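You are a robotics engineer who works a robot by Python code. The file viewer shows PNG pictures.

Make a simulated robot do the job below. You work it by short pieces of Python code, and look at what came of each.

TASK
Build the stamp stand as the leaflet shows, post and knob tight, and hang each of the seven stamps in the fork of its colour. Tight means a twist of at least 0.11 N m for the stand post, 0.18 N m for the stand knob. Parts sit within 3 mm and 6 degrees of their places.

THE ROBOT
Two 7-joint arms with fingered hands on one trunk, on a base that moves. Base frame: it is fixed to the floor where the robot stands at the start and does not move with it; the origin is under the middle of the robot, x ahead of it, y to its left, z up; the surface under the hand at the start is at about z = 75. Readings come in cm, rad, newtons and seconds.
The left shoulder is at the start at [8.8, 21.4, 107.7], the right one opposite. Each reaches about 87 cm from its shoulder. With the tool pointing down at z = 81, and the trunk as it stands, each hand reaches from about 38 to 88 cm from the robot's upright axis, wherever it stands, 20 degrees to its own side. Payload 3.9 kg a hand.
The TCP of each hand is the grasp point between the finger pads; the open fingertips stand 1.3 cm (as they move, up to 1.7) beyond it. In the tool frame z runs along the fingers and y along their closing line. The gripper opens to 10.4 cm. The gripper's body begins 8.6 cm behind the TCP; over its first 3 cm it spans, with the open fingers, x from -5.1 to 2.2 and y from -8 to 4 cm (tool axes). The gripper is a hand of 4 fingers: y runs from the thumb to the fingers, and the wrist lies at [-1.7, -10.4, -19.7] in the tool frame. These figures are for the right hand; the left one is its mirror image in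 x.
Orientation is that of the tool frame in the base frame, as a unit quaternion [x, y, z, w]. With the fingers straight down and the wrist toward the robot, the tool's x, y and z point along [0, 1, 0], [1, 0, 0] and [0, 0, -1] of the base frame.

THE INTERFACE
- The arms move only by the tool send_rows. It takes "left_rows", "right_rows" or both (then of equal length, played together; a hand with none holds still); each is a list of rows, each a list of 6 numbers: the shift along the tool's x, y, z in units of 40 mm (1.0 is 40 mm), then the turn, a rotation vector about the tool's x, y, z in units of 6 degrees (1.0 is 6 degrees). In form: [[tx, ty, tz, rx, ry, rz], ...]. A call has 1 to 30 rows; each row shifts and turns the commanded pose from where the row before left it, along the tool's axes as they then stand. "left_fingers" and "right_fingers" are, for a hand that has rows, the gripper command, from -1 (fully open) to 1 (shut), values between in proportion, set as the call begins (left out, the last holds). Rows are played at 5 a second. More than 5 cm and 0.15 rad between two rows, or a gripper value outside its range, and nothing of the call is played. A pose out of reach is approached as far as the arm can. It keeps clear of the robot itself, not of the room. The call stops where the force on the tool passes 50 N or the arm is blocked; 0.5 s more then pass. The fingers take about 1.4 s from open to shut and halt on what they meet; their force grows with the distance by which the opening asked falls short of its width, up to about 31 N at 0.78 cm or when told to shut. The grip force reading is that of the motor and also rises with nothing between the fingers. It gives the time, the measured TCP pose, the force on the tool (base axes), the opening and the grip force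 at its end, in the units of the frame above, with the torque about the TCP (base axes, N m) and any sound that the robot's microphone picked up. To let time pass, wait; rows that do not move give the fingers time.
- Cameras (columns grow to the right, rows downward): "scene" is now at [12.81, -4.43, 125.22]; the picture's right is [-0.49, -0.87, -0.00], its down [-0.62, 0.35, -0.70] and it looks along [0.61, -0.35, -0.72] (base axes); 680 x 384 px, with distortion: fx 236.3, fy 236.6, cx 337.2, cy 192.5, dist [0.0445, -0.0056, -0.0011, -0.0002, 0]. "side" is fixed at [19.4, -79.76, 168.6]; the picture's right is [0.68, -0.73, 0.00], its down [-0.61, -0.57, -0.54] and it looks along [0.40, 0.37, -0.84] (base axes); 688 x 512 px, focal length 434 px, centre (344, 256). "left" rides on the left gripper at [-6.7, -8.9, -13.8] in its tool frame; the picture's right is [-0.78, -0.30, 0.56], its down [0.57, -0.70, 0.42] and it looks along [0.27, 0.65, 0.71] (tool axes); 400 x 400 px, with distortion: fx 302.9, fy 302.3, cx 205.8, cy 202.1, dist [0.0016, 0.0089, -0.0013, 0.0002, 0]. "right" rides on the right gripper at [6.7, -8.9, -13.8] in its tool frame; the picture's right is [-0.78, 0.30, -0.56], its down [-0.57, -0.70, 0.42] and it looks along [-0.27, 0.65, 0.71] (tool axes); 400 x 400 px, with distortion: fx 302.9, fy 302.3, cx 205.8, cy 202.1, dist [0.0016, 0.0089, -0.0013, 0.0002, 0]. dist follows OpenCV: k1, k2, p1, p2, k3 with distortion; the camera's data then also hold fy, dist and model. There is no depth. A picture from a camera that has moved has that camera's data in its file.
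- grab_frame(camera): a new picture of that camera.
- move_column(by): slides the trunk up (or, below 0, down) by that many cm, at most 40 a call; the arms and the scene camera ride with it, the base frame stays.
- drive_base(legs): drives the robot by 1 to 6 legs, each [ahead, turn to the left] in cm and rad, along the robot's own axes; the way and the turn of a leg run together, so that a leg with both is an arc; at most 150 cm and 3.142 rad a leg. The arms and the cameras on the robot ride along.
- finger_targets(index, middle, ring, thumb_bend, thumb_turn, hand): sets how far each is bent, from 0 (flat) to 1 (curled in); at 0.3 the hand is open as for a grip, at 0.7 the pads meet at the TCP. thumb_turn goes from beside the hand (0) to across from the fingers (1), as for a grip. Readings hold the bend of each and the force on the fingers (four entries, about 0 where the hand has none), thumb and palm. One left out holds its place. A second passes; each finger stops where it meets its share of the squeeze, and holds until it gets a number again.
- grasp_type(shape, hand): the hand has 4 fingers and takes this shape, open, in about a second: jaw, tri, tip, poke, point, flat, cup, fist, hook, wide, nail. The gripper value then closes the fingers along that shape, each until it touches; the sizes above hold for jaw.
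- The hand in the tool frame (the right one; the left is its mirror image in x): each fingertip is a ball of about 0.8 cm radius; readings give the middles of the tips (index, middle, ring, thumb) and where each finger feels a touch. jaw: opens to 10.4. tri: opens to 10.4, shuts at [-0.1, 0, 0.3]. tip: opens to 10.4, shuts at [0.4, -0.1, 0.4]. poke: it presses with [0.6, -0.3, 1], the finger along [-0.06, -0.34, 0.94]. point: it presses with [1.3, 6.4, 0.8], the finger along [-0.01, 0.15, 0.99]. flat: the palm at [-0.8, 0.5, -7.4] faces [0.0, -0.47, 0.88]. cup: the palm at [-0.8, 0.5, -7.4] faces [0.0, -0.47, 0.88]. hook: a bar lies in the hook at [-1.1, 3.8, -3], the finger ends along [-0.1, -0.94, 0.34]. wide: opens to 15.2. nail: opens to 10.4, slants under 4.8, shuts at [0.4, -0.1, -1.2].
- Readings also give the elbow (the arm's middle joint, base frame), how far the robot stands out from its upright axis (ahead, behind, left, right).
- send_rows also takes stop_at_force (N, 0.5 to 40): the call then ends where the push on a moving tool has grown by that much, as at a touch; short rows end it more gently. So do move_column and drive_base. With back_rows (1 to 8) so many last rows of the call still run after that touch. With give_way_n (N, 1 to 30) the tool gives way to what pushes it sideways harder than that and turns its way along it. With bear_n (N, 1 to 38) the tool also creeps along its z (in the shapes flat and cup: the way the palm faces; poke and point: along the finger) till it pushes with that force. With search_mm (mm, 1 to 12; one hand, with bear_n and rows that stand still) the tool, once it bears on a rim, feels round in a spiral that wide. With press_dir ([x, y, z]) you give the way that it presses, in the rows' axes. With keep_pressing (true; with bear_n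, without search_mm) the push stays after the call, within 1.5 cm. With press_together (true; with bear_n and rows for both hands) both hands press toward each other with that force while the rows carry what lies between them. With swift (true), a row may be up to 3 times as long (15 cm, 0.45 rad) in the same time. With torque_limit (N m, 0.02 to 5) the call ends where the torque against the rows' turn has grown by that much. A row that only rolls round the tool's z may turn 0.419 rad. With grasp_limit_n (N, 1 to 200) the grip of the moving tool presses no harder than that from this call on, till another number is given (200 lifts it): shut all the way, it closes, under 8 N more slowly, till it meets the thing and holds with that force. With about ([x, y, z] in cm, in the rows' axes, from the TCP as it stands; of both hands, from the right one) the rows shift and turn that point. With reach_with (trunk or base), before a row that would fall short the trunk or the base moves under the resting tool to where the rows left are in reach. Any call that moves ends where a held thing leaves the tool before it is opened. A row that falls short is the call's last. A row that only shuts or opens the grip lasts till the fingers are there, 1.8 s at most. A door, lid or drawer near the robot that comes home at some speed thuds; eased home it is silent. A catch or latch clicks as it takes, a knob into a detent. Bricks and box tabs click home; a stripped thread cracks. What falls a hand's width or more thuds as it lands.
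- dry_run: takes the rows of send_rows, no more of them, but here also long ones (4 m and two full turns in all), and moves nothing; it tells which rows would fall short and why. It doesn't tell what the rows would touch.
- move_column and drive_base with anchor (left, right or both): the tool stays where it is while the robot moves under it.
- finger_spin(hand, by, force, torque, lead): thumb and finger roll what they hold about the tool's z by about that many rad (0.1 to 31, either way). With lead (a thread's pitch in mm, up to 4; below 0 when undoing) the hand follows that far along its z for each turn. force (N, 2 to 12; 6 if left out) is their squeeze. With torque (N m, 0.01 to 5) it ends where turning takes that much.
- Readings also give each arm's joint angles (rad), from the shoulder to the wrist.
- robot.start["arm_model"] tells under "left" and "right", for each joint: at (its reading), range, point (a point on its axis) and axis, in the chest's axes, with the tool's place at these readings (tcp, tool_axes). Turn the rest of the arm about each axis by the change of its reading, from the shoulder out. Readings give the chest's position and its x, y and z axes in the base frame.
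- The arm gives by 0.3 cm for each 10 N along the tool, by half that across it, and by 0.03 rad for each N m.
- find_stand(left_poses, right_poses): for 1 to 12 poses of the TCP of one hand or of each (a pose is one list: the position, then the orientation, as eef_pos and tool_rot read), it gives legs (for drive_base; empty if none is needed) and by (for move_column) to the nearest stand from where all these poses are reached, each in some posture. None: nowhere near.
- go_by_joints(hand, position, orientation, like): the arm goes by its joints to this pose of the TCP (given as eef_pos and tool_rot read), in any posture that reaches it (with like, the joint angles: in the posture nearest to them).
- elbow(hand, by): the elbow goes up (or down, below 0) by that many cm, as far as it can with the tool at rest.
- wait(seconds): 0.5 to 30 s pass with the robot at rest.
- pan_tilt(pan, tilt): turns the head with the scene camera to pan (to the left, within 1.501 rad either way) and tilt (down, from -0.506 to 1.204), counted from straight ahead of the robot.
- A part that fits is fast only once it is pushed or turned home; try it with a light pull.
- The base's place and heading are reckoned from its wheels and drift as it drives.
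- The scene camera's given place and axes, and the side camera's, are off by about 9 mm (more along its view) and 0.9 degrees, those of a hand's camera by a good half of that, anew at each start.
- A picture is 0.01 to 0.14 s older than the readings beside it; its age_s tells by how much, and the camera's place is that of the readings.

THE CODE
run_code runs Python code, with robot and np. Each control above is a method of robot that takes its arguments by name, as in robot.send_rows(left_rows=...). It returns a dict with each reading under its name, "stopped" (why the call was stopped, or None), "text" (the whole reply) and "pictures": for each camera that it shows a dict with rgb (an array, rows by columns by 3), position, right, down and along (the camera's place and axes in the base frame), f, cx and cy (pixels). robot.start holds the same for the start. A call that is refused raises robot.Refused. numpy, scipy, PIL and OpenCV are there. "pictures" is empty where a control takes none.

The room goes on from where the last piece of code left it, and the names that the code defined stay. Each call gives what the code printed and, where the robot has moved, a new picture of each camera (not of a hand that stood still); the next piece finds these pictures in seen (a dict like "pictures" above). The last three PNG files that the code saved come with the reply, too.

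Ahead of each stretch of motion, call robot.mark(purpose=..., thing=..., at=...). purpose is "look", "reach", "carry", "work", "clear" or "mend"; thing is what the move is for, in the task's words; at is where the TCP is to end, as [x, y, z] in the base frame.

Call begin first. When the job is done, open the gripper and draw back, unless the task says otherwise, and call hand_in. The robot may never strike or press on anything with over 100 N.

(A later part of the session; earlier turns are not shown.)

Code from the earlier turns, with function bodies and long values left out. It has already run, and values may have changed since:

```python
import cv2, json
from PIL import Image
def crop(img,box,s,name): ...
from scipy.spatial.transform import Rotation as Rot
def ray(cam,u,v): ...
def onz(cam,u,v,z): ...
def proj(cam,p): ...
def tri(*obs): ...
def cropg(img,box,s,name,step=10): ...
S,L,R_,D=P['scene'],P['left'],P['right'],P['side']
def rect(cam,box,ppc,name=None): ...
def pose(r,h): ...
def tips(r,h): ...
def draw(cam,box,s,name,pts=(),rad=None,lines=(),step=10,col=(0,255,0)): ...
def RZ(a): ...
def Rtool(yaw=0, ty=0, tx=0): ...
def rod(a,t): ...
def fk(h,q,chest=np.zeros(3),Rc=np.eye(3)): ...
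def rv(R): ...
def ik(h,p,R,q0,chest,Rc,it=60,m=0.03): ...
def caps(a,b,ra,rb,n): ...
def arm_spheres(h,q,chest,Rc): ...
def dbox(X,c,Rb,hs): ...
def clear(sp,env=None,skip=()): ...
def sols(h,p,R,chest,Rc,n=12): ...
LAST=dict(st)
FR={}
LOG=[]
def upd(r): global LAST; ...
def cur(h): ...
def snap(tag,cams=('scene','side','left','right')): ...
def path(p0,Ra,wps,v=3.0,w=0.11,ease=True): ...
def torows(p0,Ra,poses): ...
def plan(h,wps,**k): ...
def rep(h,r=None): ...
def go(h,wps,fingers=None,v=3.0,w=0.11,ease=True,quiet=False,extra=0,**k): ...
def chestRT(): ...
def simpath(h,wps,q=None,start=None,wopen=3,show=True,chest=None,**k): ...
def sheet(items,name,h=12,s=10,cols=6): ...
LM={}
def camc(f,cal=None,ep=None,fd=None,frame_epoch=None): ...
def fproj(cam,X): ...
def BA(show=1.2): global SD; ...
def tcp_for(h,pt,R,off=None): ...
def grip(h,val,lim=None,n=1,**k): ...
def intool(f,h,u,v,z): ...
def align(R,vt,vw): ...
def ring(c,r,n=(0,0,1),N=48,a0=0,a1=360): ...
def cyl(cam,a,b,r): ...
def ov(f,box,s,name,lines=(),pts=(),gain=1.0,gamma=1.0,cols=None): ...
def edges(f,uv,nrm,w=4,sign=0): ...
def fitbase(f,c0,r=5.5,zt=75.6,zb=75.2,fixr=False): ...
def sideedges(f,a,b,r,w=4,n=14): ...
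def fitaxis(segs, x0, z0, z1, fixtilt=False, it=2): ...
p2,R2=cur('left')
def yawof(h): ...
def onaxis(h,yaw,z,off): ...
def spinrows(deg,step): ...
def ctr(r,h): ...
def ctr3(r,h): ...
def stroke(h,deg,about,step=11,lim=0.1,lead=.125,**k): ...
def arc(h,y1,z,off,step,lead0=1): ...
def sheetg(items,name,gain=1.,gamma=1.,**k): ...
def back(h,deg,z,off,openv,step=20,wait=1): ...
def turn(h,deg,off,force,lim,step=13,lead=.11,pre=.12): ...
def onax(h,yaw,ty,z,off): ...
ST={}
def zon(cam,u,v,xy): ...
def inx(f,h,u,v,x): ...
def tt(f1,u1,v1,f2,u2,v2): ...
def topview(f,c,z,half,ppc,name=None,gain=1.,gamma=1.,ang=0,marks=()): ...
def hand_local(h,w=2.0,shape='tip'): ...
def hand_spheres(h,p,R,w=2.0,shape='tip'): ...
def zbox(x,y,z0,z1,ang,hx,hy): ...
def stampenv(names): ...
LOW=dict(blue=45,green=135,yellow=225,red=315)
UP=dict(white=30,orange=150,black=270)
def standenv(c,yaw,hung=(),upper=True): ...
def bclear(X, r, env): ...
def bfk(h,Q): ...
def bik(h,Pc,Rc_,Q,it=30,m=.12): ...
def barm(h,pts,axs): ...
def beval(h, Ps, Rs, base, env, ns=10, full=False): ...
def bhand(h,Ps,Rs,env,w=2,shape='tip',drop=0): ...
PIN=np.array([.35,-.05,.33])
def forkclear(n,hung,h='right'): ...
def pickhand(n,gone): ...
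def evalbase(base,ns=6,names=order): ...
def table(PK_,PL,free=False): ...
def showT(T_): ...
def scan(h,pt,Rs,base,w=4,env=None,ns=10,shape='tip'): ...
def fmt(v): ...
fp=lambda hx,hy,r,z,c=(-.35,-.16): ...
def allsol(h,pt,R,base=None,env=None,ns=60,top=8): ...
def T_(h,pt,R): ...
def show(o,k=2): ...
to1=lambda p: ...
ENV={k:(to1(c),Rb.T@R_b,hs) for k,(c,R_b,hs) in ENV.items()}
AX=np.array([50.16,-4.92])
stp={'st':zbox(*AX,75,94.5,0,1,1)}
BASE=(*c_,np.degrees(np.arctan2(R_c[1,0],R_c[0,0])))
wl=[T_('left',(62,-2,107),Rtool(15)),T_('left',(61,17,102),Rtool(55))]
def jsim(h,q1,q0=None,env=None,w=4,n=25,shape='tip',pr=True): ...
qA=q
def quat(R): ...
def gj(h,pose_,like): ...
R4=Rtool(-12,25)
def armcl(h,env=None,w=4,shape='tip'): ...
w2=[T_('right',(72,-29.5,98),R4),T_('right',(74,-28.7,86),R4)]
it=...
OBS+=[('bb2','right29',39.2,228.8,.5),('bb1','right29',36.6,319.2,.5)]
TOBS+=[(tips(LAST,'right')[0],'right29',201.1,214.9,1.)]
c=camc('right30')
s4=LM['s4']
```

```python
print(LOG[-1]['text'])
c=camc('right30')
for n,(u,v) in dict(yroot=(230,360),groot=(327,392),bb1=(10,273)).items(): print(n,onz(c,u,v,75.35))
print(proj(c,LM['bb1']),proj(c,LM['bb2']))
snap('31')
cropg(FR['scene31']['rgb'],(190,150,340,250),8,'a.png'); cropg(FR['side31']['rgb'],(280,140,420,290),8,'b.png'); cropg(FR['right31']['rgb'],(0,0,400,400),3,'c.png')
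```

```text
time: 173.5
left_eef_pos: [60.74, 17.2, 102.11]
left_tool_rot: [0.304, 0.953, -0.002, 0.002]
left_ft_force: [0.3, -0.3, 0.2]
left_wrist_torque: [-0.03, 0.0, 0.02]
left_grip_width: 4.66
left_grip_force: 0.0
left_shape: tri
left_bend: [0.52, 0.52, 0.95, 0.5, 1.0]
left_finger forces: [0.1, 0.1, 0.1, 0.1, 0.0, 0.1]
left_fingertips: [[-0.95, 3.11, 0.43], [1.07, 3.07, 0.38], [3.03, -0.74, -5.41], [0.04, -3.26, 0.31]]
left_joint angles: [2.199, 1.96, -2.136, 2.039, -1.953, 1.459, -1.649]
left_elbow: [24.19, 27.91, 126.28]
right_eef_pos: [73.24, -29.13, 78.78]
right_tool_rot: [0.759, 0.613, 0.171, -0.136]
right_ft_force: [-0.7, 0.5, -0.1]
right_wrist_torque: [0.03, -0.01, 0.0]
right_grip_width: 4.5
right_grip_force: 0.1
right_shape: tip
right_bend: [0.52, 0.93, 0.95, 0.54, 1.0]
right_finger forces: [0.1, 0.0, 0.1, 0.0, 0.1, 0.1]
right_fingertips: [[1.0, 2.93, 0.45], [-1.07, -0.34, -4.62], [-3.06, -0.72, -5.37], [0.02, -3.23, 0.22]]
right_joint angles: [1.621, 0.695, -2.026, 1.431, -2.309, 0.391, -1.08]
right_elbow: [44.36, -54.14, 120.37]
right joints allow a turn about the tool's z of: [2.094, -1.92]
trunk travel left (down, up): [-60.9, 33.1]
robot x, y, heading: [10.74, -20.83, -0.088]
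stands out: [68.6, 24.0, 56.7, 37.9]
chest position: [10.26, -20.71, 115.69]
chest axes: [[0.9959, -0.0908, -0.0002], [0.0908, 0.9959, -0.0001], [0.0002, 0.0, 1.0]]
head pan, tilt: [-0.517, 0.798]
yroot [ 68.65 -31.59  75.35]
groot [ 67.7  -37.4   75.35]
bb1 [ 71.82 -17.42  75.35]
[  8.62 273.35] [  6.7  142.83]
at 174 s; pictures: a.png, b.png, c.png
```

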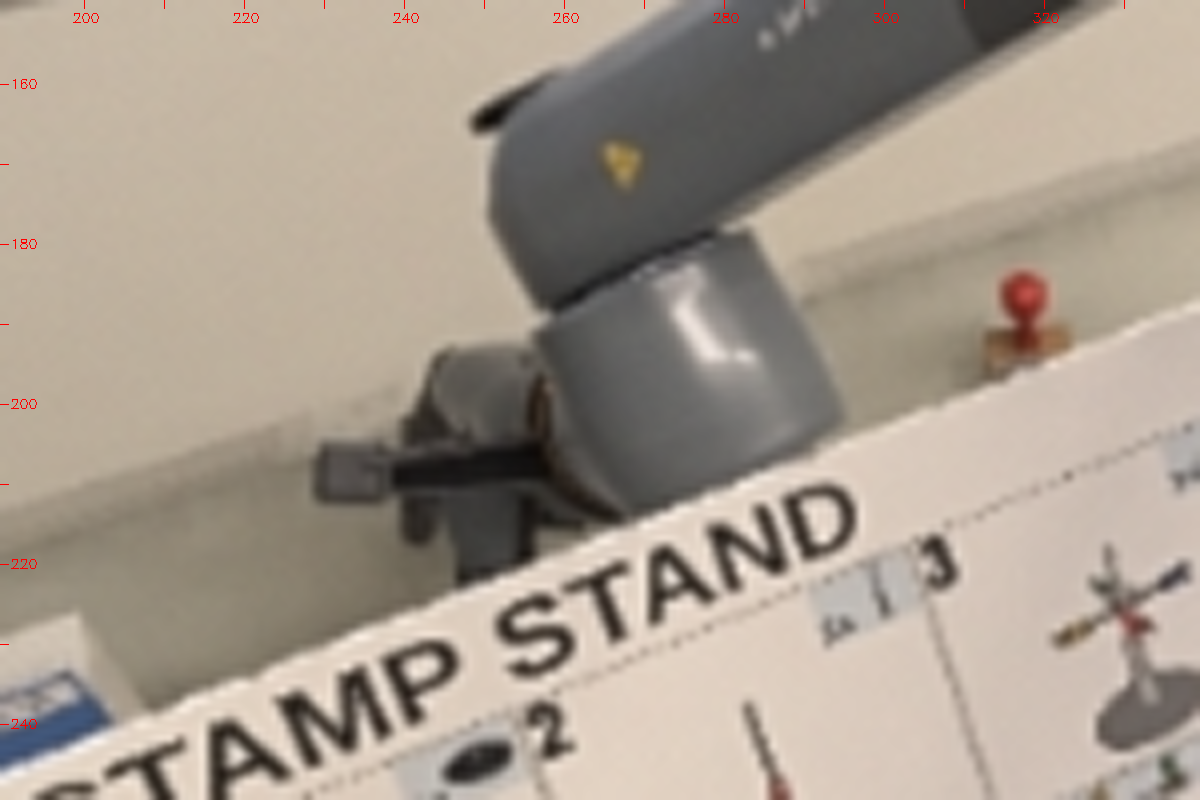

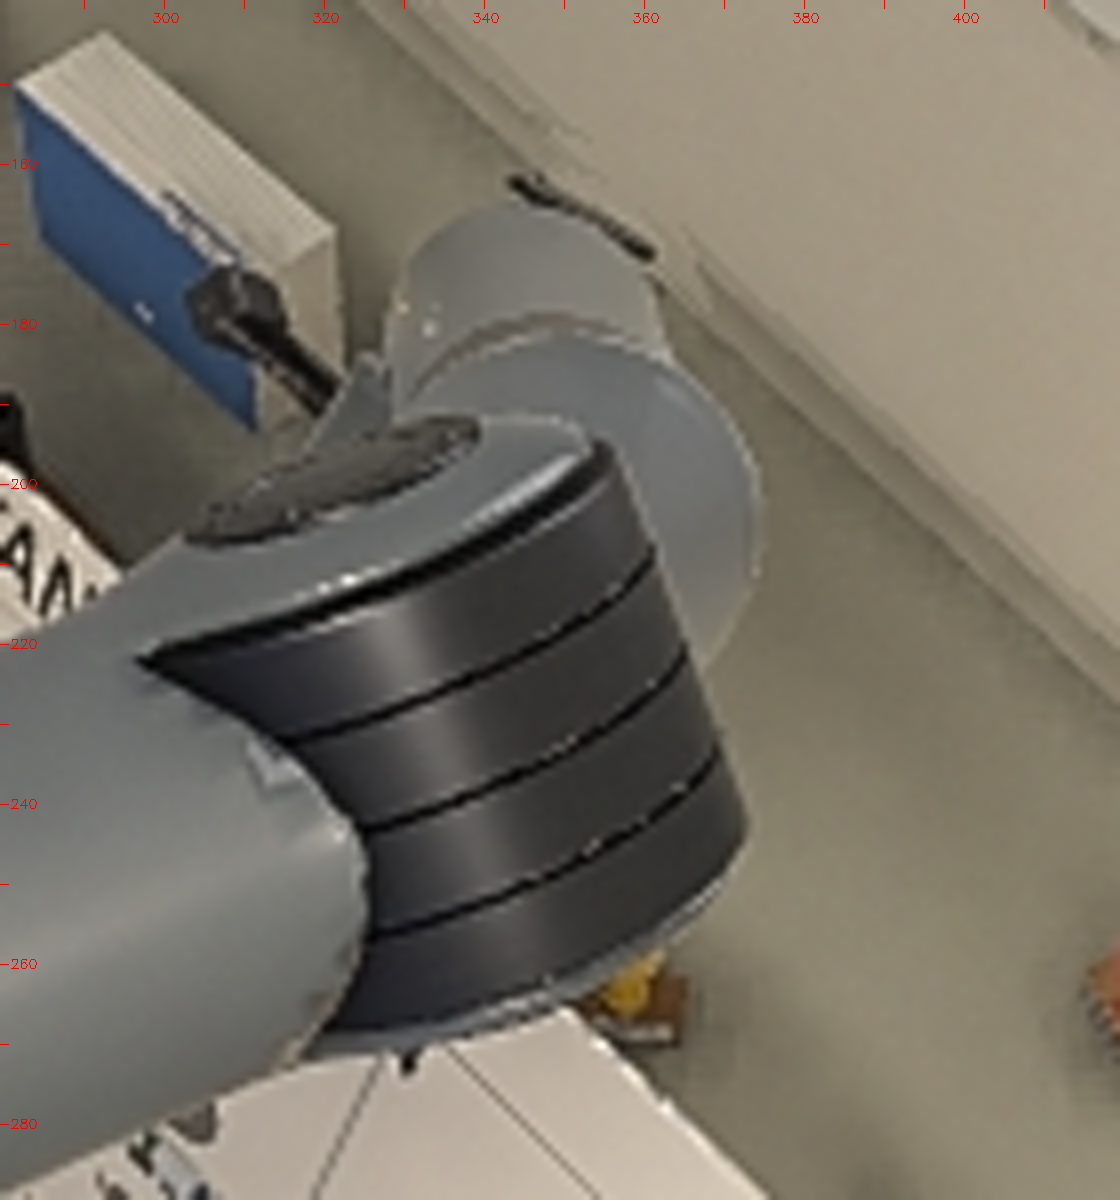

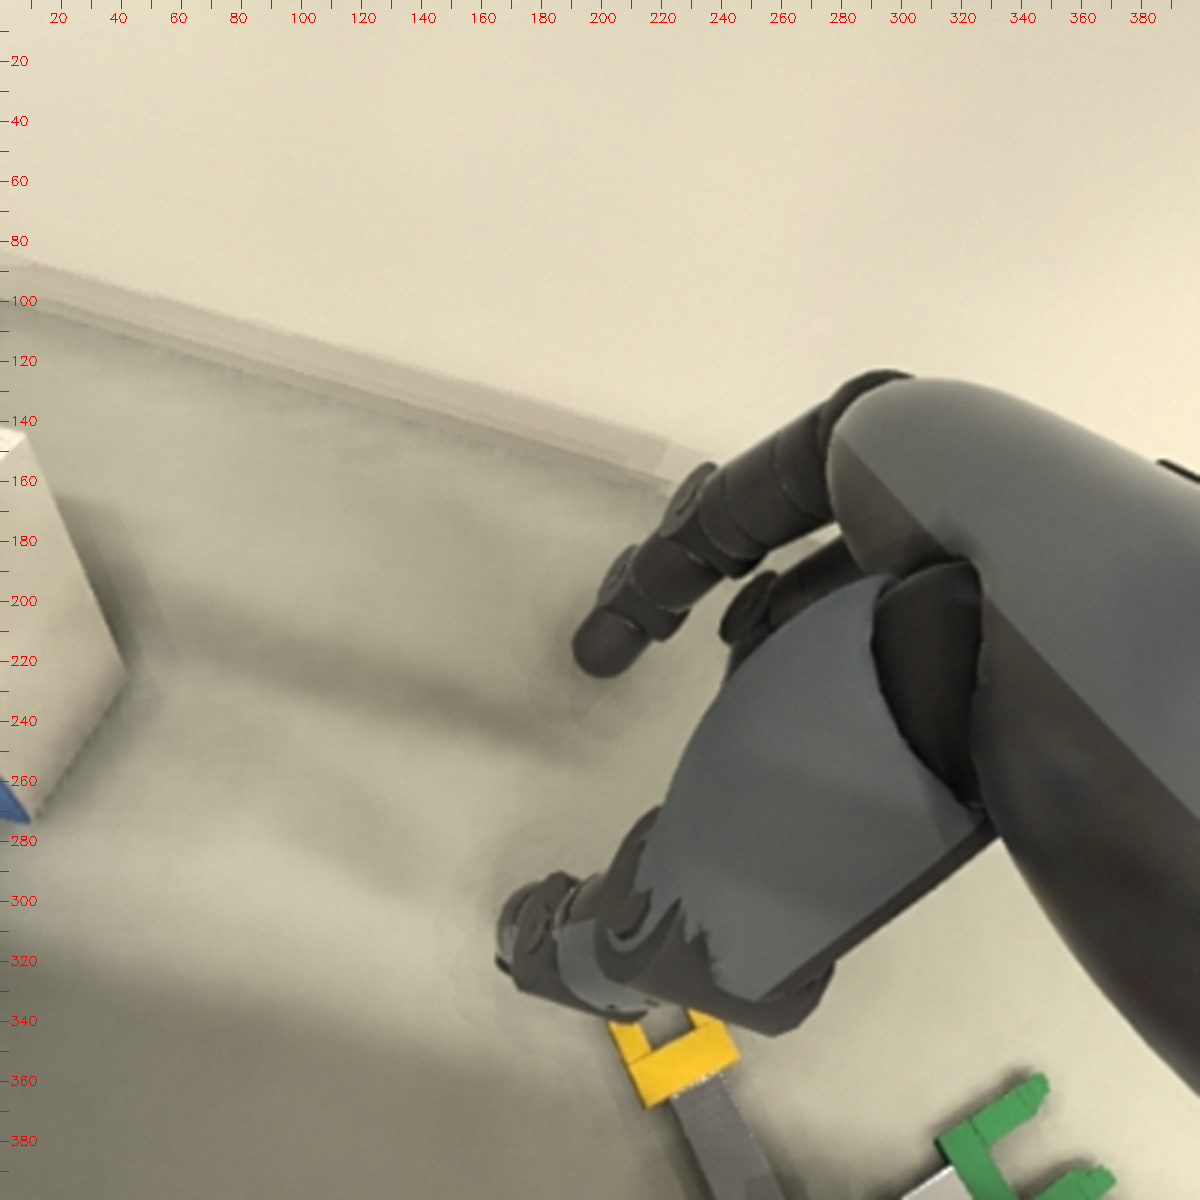

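```python
def topview(f,c,z,half,ppc,name=None,gain=1.,gamma=1.,ang=0,marks=(),grid=True):
    cam=camc(f); a=np.arange(-half,half,1/ppc); A,B=np.meshgrid(a,a); Rz=RZ(ang)
    pts=np.stack([A,-B,np.zeros_like(A)],-1)@Rz.T+np.r_[c[:2],z]
    uv=fproj(cam,pts.reshape(-1,3)).reshape(A.shape+(2,)).astype(np.float32)
    im=cv2.remap(cam['rgb'],uv[...,0],uv[...,1],cv2.INTER_CUBIC); im=(np.clip(im/255.*gain,0,1)**gamma*255).astype(np.uint8)
    for k in range(-int(half),int(half)+1):
        X=int((k+half)*ppc); cv2.putText(im,str(k),(X-5,14),0,.45,(255,0,0),1); cv2.putText(im,str(-k),(2,X+5),0,.45,(255,0,0),1)
        if grid:
            for j in range(-int(half),int(half)+1): cv2.circle(im,(X,int((j+half)*ppc)),1,(255,0,255),-1)
    for l in marks:
        q=(np.array(l)[:,:2]-c[:2])@Rz[:2,:2]; q=np.c_[(q[:,0]+half)*ppc,(half-q[:,1])*ppc]; cv2.polylines(im,[(q*16).astype(np.int32)],False,(0,255,255),1,cv2.LINE_AA,4)
    if name: Image.fromarray(im).save(name)
    return im
def fork(c,a,z,lo=True):
    d=0 if lo else -1.0
    o=np.array([(3.9,1.05),(6.9,1.05),(6.9,.8),(6.2,.5),(4.7,.5),(4.7,-.5),(6.2,-.5),(6.9,-.8),(6.9,-1.05),(3.9,-1.05),(3.9,1.05)])+[d,0]
    return np.c_[o,np.zeros(len(o))]@RZ(a).T+np.r_[c[:2],z]
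def spider(c,th,z,lo=True): return [fork(c,a+th,z,lo) for a in (LOW if lo else UP).values()]
S4=np.array([65.25,-33.75,76.58]); topview('right31',S4,75.4,8,60,'a.png',marks=spider(S4,165.3,75.4))
topview('left27',LM['s4'],75.4,8,60,'b.png',marks=spider(LM['s4'],165.3,75.4))
env={**stp,**stampenv(['yellow','red','black'])}; ys=list(range(-105,121,15)); print('          ',' '.join('%4d'%y for y in ys))
for ty in (20,25,30):
  for tx in (0,8):
    print('R',ty,tx,'   ',fmt(scan('right',(*S4[:2],76.1),[Rtool(y,ty,tx) for y in ys],BASE,env=env,ns=20)))
for tx in (0,8): print('L -25',tx,'  ',fmt(scan('left',(*S4[:2],76.1),[Rtool(y,-25,tx) for y in ys],BASE,env=env,ns=20)))
```

```text
-105  -90  -75  -60  -45  -30  -15    0   15   30   45   60   75   90  105  120
R 20 0      3.5  1.6    .    .    .    .    .  1.1  4.0  4.6  4.0  3.8  3.3  4.3  2.1    .
R 20 8      2.7  0.9    .    .    .  0.2  1.7  3.7  4.9  4.9  4.5  4.0  4.4  4.7  2.6    .
R 25 0      2.4  0.7    .    .    .    .    .  0.5  3.6  4.1  3.7  3.6  3.6  2.0    .    .
R 25 8      1.7    .    .    .    .    .  1.8  3.7  4.8  4.4  2.3  4.4  4.9  2.6    .    .
R 30 0      1.1    .    .    .    .    .    .    .  2.7  3.6  3.4  3.5  1.0    .    .    .
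R 30 8      0.9    .    .    .    .    .  0.9  2.9  4.3  4.0  3.9  2.8  1.6    .    .    .
L -25 0       .  1.2  5.4  6.0  5.5  5.9  3.0  0.6    .    .    .    .    .    .    .    .
L -25 8       .    .  4.3  5.1  6.2  6.2  5.0  2.5  0.5    .    .    .    .  0.4  0.2    .
at 174 s; pictures: a.png, b.png
```

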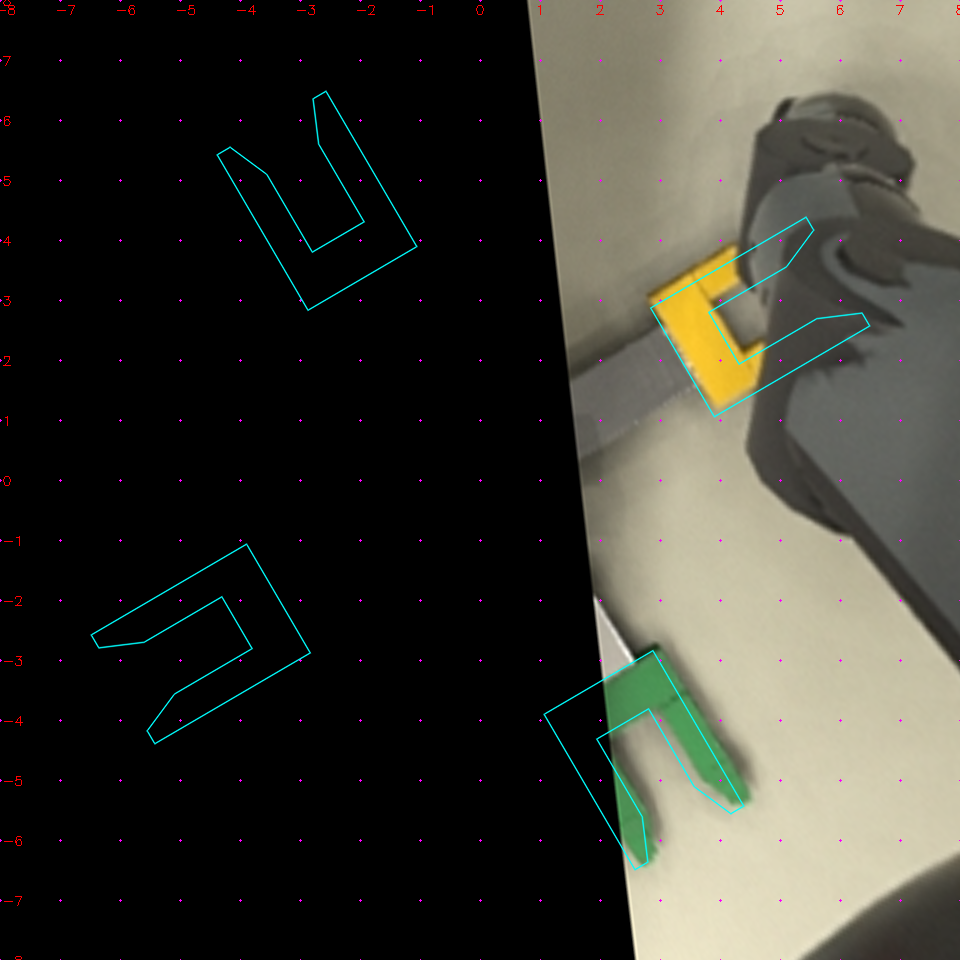

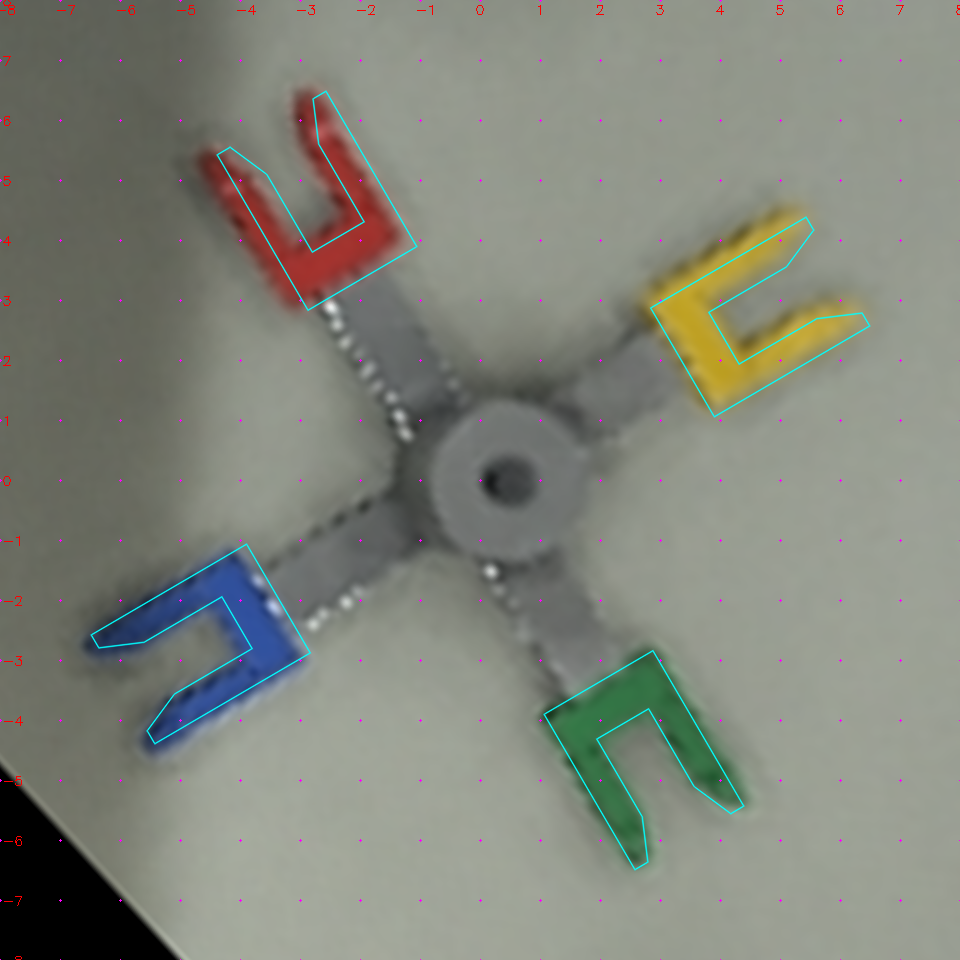

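```python
S4=np.array([65.35,-33.65,76.58]); R4=Rtool(21,22)
w2=[T_('right',(70.5,-31,79.8),Rtool(8,23)),T_('right',(*S4[:2],79.2),R4)]
o=simpath('right',w2+[T_('right',(*S4[:2],76.15),R4)],v=2.2); show(o,2)
d_=robot.dry_run(right_rows=plan('right',w2+[T_('right',(*S4[:2],76.15),R4)]))['text']; print(d_)
```

```text
max ik err 0.02 arm (np.float64(4.1012223665204015), 'leaf') hand (np.float64(3.454192878226982), 'leaf') q end [ 1.74  0.74 -2.37  1.47 -2.29 -0.19 -1.45]
[[ 73.16 -29.3   78.98   1.64   0.7   -2.05   1.42  -2.28   0.35  -1.11   0.     5.69   5.71]
 [ 72.13 -30.32  79.73   1.74   0.69  -2.22   1.42  -2.16   0.13  -1.25   0.01   5.9    5.9 ]
 [ 69.99 -31.83  79.95   1.84   0.65  -2.4    1.44  -2.17  -0.09  -1.28   0.     5.83   5.8 ]
 [ 65.86 -33.91  79.55   1.84   0.76  -2.41   1.54  -2.26  -0.17  -1.4    0.     4.1    3.45]
 [ 65.56 -34.05  77.19   1.77   0.74  -2.39   1.49  -2.28  -0.19  -1.43   0.     4.86   4.48]
 [ 65.56 -34.05  76.32   1.74   0.74  -2.37   1.47  -2.29  -0.19  -1.45   0.01   4.47   4.9 ]]
every row is in reach
right fingertips at the last pose, as now bent (base frame): [[68.0, -31.8, 76.3], [66.3, -36.6, 80.2], [66.6, -38.7, 80.3], [62.6, -35.0, 76.1]]
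at 174 s; pictures: scene, side
```

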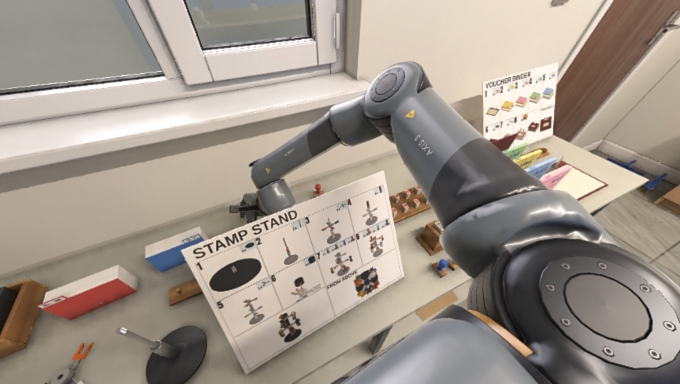

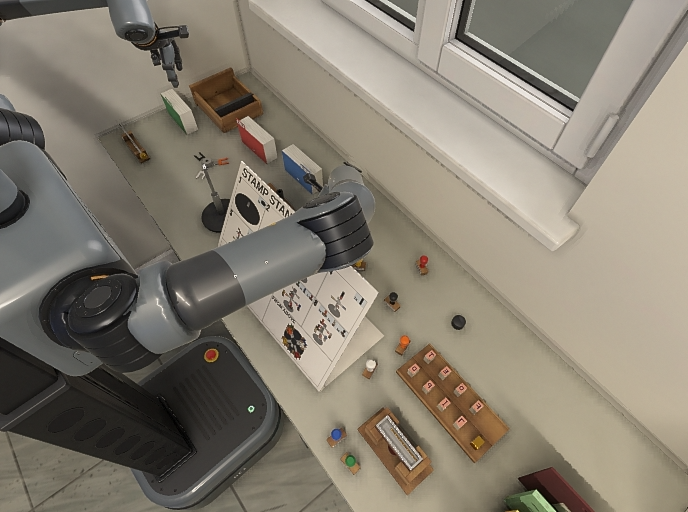

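```python
robot.mark(purpose='reach',thing='four-fork spider',at=T_('right',(*S4[:2],76.15),R4)[0].tolist())
go('right',w2,v=2.2); armcl('right')
snap('32',('right','scene'))
c=camc('right32')
ov('right32',(60,150,320,400),4,'a.png',[ring(S4,1.3),ring(S4,.43)]+spider(S4,166.5,75.4))
```

```text
right t 175.5 pos [ 65.65 -33.93  79.53] z [-0.129, 0.346, -0.929] yaw 20.9 F [0.1, 0.6, -0.1] T [-0.01, 0.0, 0.0] w 4.5 gf 0.1 stop None
   tips [[1.0, 2.93, 0.45], [-1.07, -0.34, -4.62], [-3.06, -0.72, -5.37], [0.02, -3.23, 0.22]] ff [0.0, 0.0, 0.0, 0.0, 0.1, 0.1] q [1.829, 0.766, -2.391, 1.548, -2.323, -0.173, -1.379] chest [10.37, -20.79, 115.77]
  clearance arm (np.float64(4.2167725573100014), 'leaf') hand (np.float64(3.3234837092004965), 'leaf') elbow [42.96, -54.73, 126.28]
at 175 s; pictures: scene, right, side, a.png
```

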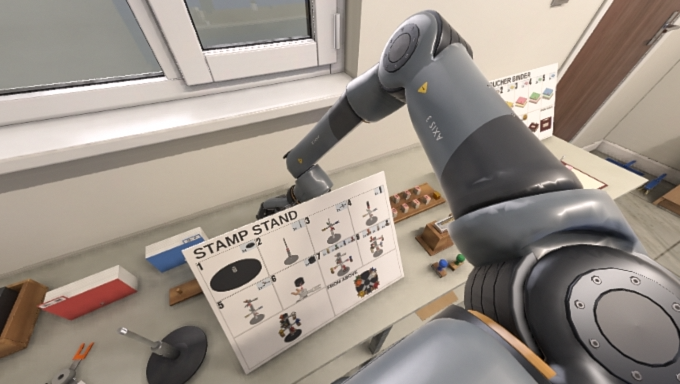

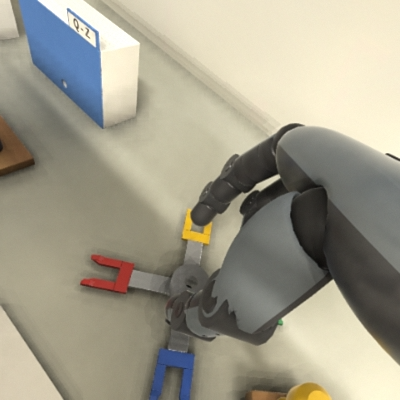

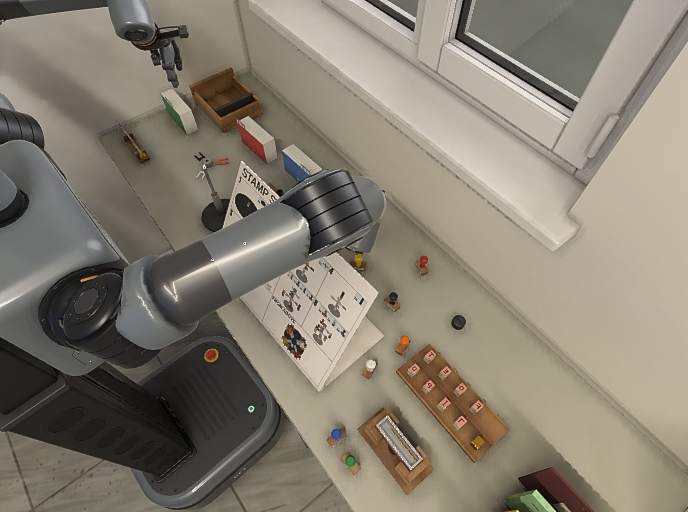

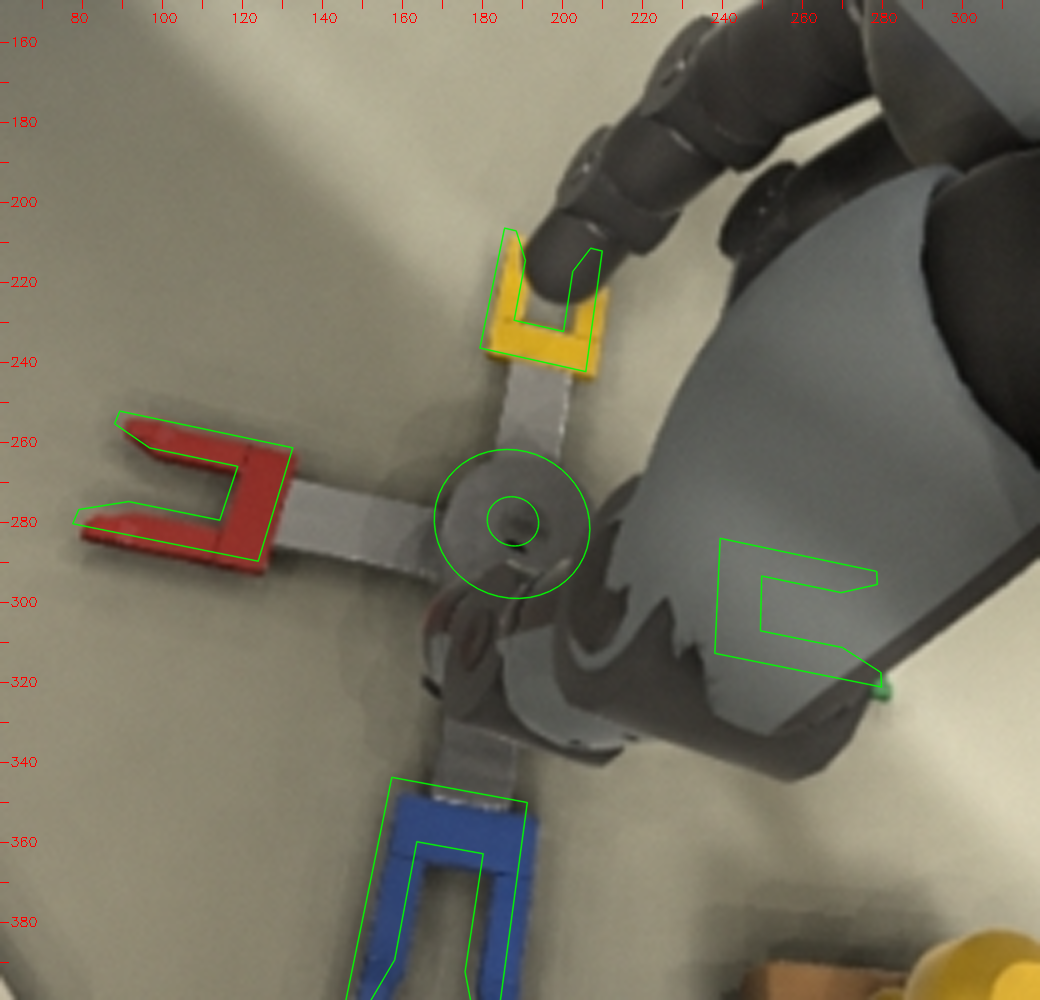

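```python
S4=onz(camc('right32'),189.3,282,76.58); print(S4)
r=go('right',[T_('right',(*S4[:2],76.2),R4)],v=.6,fingers=.25,stop_at_force=3,ease=False)
p,R=cur('right'); print('pinch',p+R@PIN, tips(LAST,'right')[[0,3]])
snap('33',('right',))
hc=onz(camc('right33'),193,258,76.58)
ov('right33',(120,180,280,340),7,'a.png',[ring(S4,1.3),ring(S4,.43)]+spider(S4,166.5,75.4))
```

```text
[ 65.3  -33.82  76.58]
right t 177.5 pos [ 65.52 -34.33  76.6 ] z [-0.138, 0.35, -0.927] yaw 20.9 F [0.1, -0.2, 0.5] T [-0.05, 0.04, 0.02] w 3.89 gf 0.1 stop stopped in row 6 (right hand): the force on the tool changed by as much as was asked; the commanded pose now lies on the row's line, as far along as the tool got
   tips [[0.88, 2.58, 0.43], [-1.07, -0.34, -4.62], [-3.06, -0.72, -5.37], [0.06, -2.82, 0.29]] ff [0.0, 0.1, 0.0, 0.0, 0.8, 0.0] q [1.737, 0.754, -2.356, 1.489, -2.334, -0.178, -1.412] chest [10.34, -20.83, 115.76]
pinch [ 65.31 -33.93  76.43] [[ 67.58 -32.5   76.52]
 [ 62.83 -35.18  76.37]]
at 177 s; pictures: scene, right, side, a.png
```

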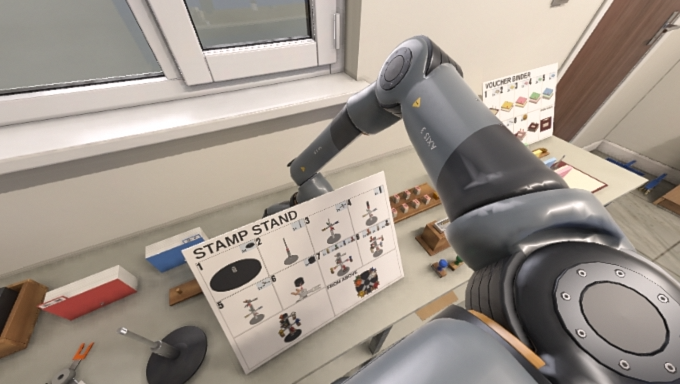

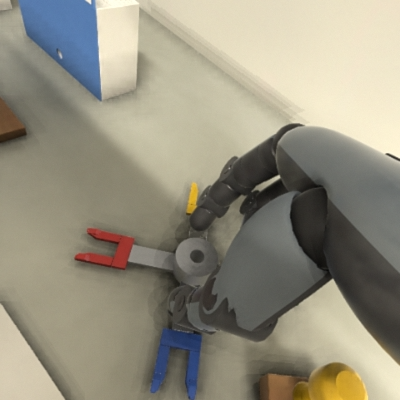

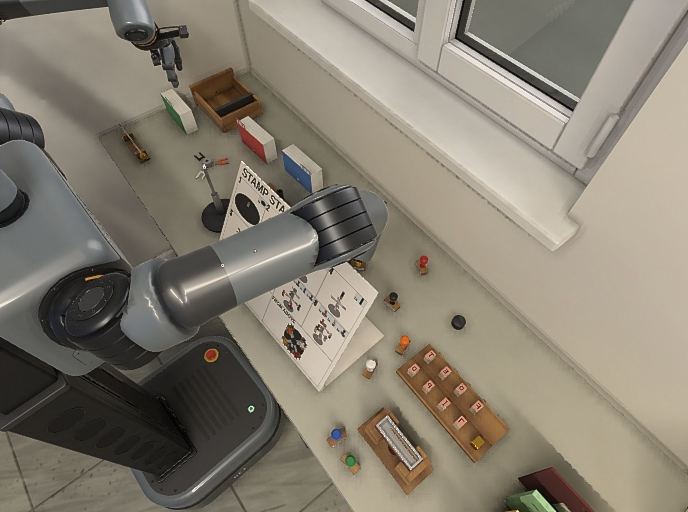

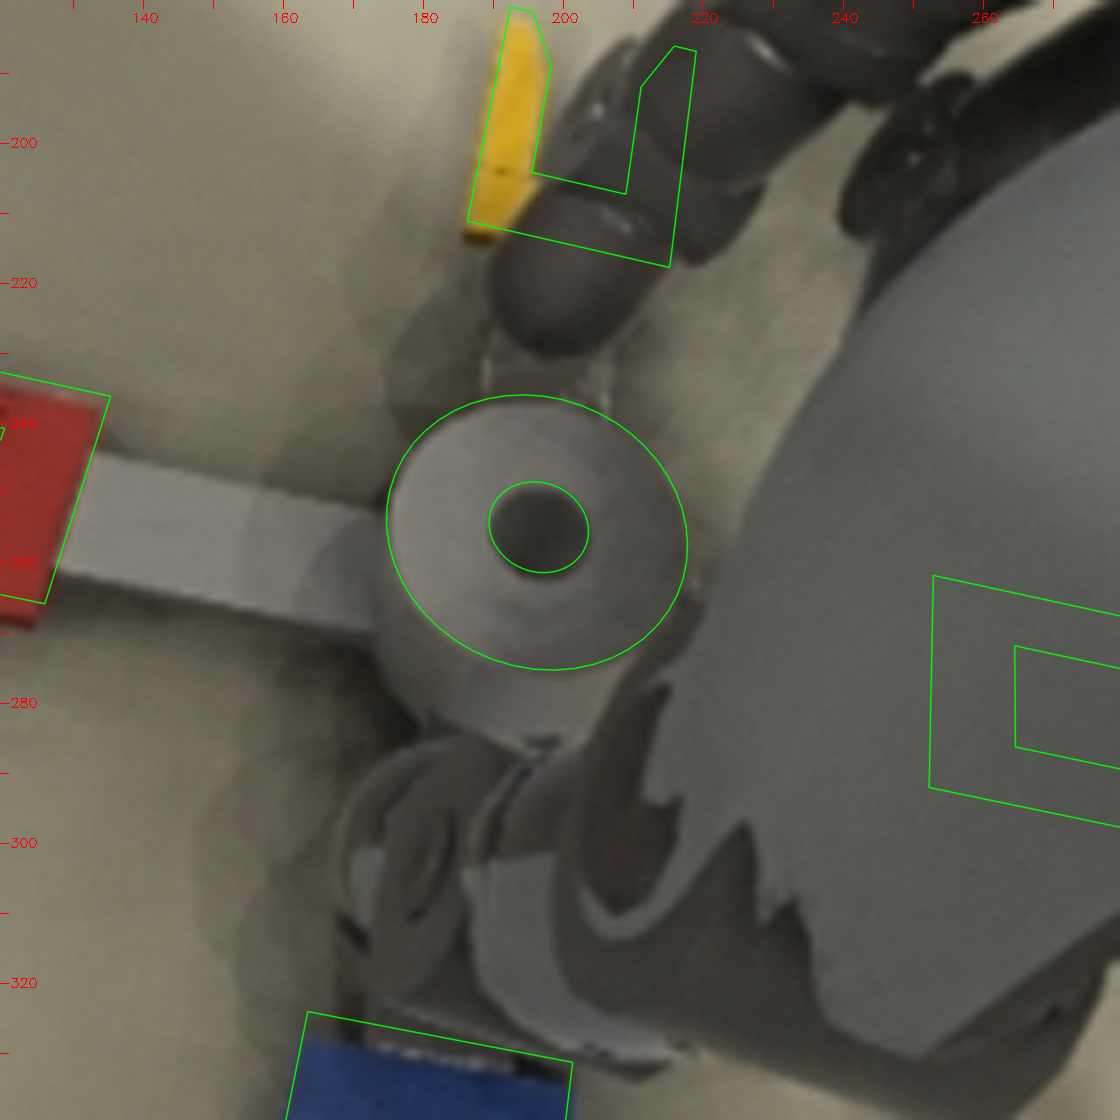

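```python
r=upd(robot.send_rows(right_rows=[[.02,0,0,4/6,0,0]],about=[0.06,-2.82,0.29])); print(tips(LAST,'right')[[0,3]],r['right_finger forces'])
r=grip('right',1,10,n=2); p,R=cur('right'); print(r['right_touch'],[None if t is None else (p+R@np.array(t)).round(2) for t in r['right_touch']])
snap('34',('right',))
ov('right34',(60,160,300,400),5,'a.png',[ring(S4,1.3),ring(S4,.43)]+spider(S4,166.5,75.4))
```

```text
[[ 67.41 -32.04  76.23]
 [ 62.72 -34.98  76.44]] [0.5, 0.1, 0.0, 0.0, 0.6, 0.1]
right t 179.3 pos [ 65.43 -34.02  76.51] z [-0.2, 0.327, -0.924] yaw 22.5 F [-0.4, -0.2, 2.4] T [-0.04, 0.07, -0.02] w 1.93 gf 6.2 stop None
   tips [[0.83, 1.74, 0.54], [-1.07, -0.34, -4.62], [-3.06, -0.72, -5.37], [0.05, -1.95, 0.35]] ff [1.5, 0.1, 0.0, 0.0, 2.9, 0.0] q [1.806, 0.641, -2.468, 1.442, -2.346, -0.26, -1.278] chest [10.33, -20.75, 115.87]
[[0.46, 1.21, 0.42], None, None, [-0.45, -1.78, 0.78]] [array([ 66.31, -33.02,  76.22]), None, None, array([ 63.78, -34.83,  75.73])]
at 179 s; pictures: scene, right, side, a.png
```

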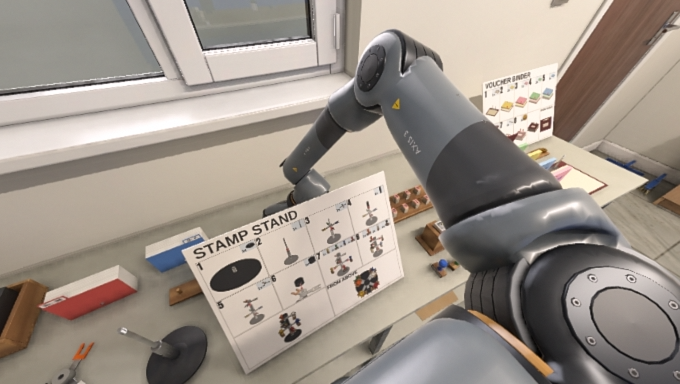

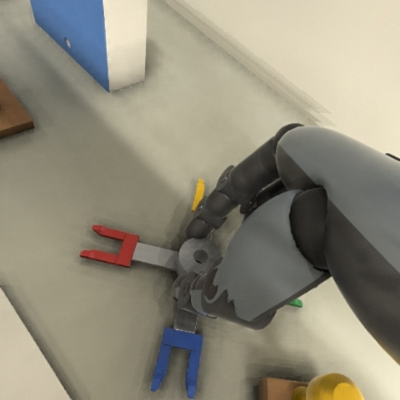

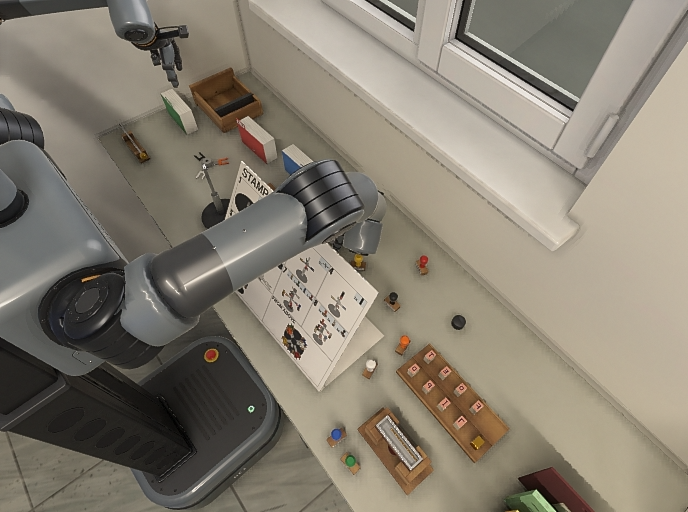

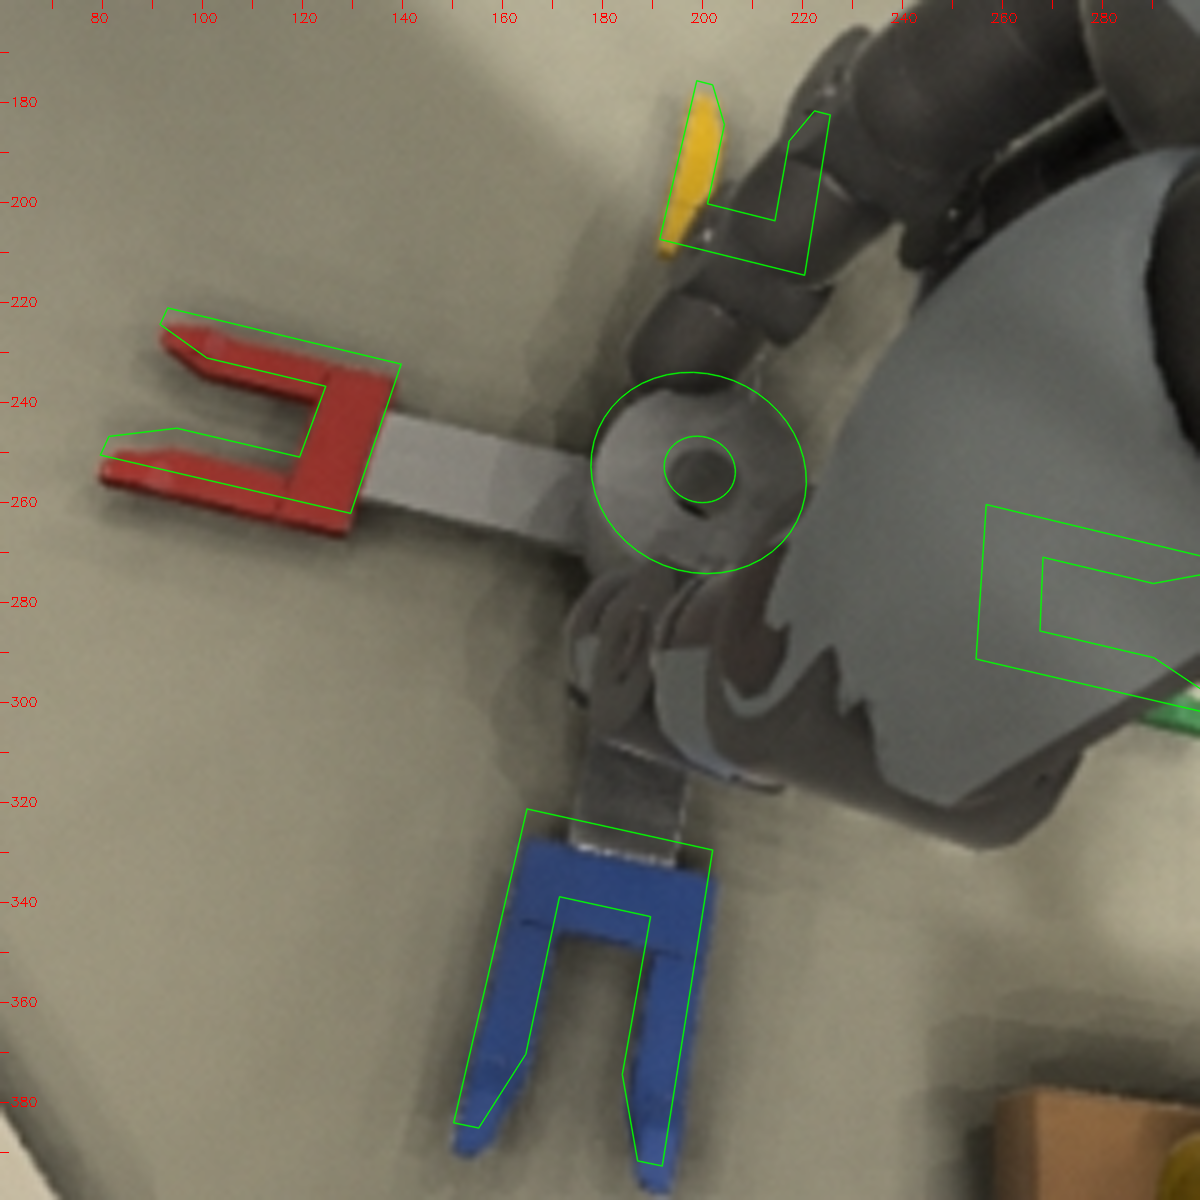

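```python
robot.mark(purpose='carry',thing='four-fork spider',at=T_('right',(*AX,85.3),Rtool(-20,22))[0].tolist())
p,R=cur('right')
rows=[[0.]*6]*4+plan('right',[(p+[.6,.2,2.2],None)],v=.6,ease=False)
r=upd(robot.send_rows(right_rows=rows,right_fingers=1,grasp_limit_n=12)); rep('right'); print(r['right_touch'])
snap('35',('right',)); p2,R2=cur('right'); S=p2+R2@R.T@(S4+[-.12,-.1,0]-p)
ov('right35',(60,160,300,400),5,'a.png',[ring(S,1.3),ring(S,.43)]+spider(S,166.5,S[2]-1.2))
```

```text
right t 181.1 pos [ 65.64 -33.89  77.14] z [-0.203, 0.327, -0.923] yaw 22.5 F [0.7, 0.5, 0.0] T [-0.03, 0.02, 0.0] w 0.24 gf 0.1 stop stopped in row 7 (right hand): the held thing left the tool; the commanded pose is now the measured one
   tips [[0.68, 0.91, 0.53], [-1.09, -0.37, -4.66], [-3.06, -0.72, -5.37], [0.01, -1.0, 0.31]] ff [0.0, 0.1, 0.1, 0.0, 0.0, 0.0] q [1.827, 0.635, -2.477, 1.447, -2.344, -0.265, -1.262] chest [10.38, -20.79, 115.87]
Traceback (most recent call last):
  File "code73", line 5, in <module>
    r=upd(robot.send_rows(right_rows=rows,right_fingers=1,grasp_limit_n=12)); rep('right'); print(r['right_touch'])
                                                                                                  ~^^^^^^^^^^^^^^^
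KeyError: 'right_touch'
at 181 s; pictures: scene, right, side
```

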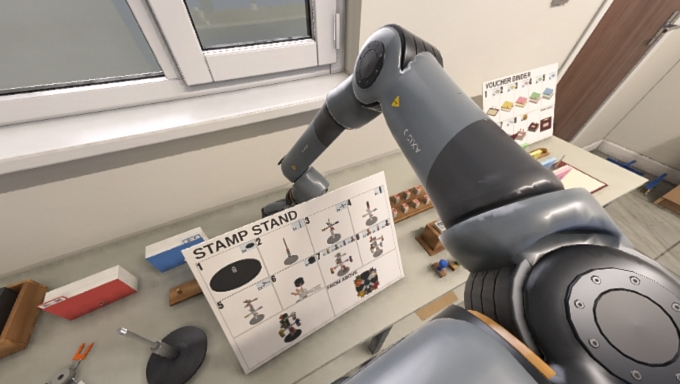

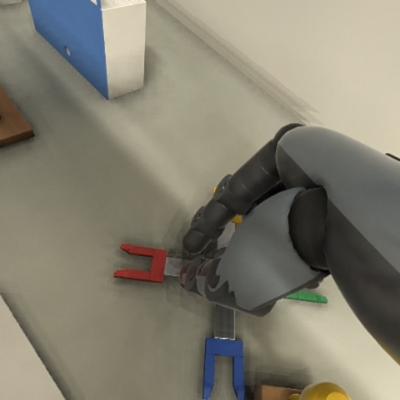

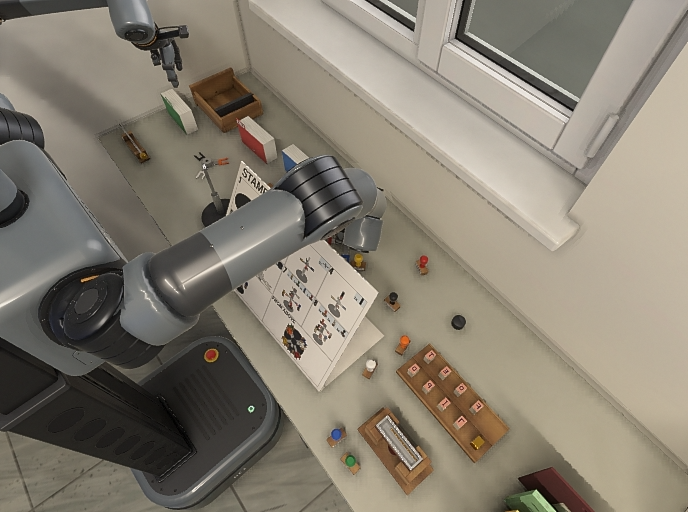

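```python
snap('35',('right','side'))
c=camc('right35')
rr=onz(c,165.3,265.7,75.38); bb=onz(c,224,338.7,75.38); print(rr,bb,np.linalg.norm(rr-bb))
m=(rr+bb)/2; d=(bb-rr)/np.linalg.norm(bb-rr); n_=np.array([-d[1],d[0],0]); S4=m+n_*np.linalg.norm(rr-bb)/2; S4[2]=76.58
TH=np.degrees(np.arctan2(*(bb-S4)[1::-1]))%360-45; print(S4,TH)
topview('right35',S4,75.38,11,45,'a.png',marks=spider(S4,TH,75.4)+[ring(ST['yellow'][0],.9)])
env={**stp,**stampenv(['yellow','red','black'])}; ys=list(range(-135,136,15)); print('     ',' '.join('%4d'%y for y in ys))
for tx in (0,5): print('R',tx,' ',fmt(scan('right',(*S4[:2],76.1),[Rtool(y,0,tx) for y in ys],BASE,env=env,ns=20,shape='tri')))
```

```text
[ 64.34 -32.4   75.38] [ 63.6  -37.85  75.38] 5.504724671288291
[ 66.7  -35.5   76.58] 172.28613498434052
      -135 -120 -105  -90  -75  -60  -45  -30  -15    0   15   30   45   60   75   90  105  120  135
R 0    3.2  2.9  3.0  2.7  3.0  2.5  2.4  1.5  1.3  1.7  2.7  4.1  3.6  3.0  3.1  3.7  4.7  4.7  3.7
R 5    3.0  2.6  2.7  2.5  2.6  2.3  3.0  2.5  2.4  2.8  3.7  4.2  2.7  3.4  3.5  4.1  4.8  5.3  4.5
at 181 s; pictures: a.png
```

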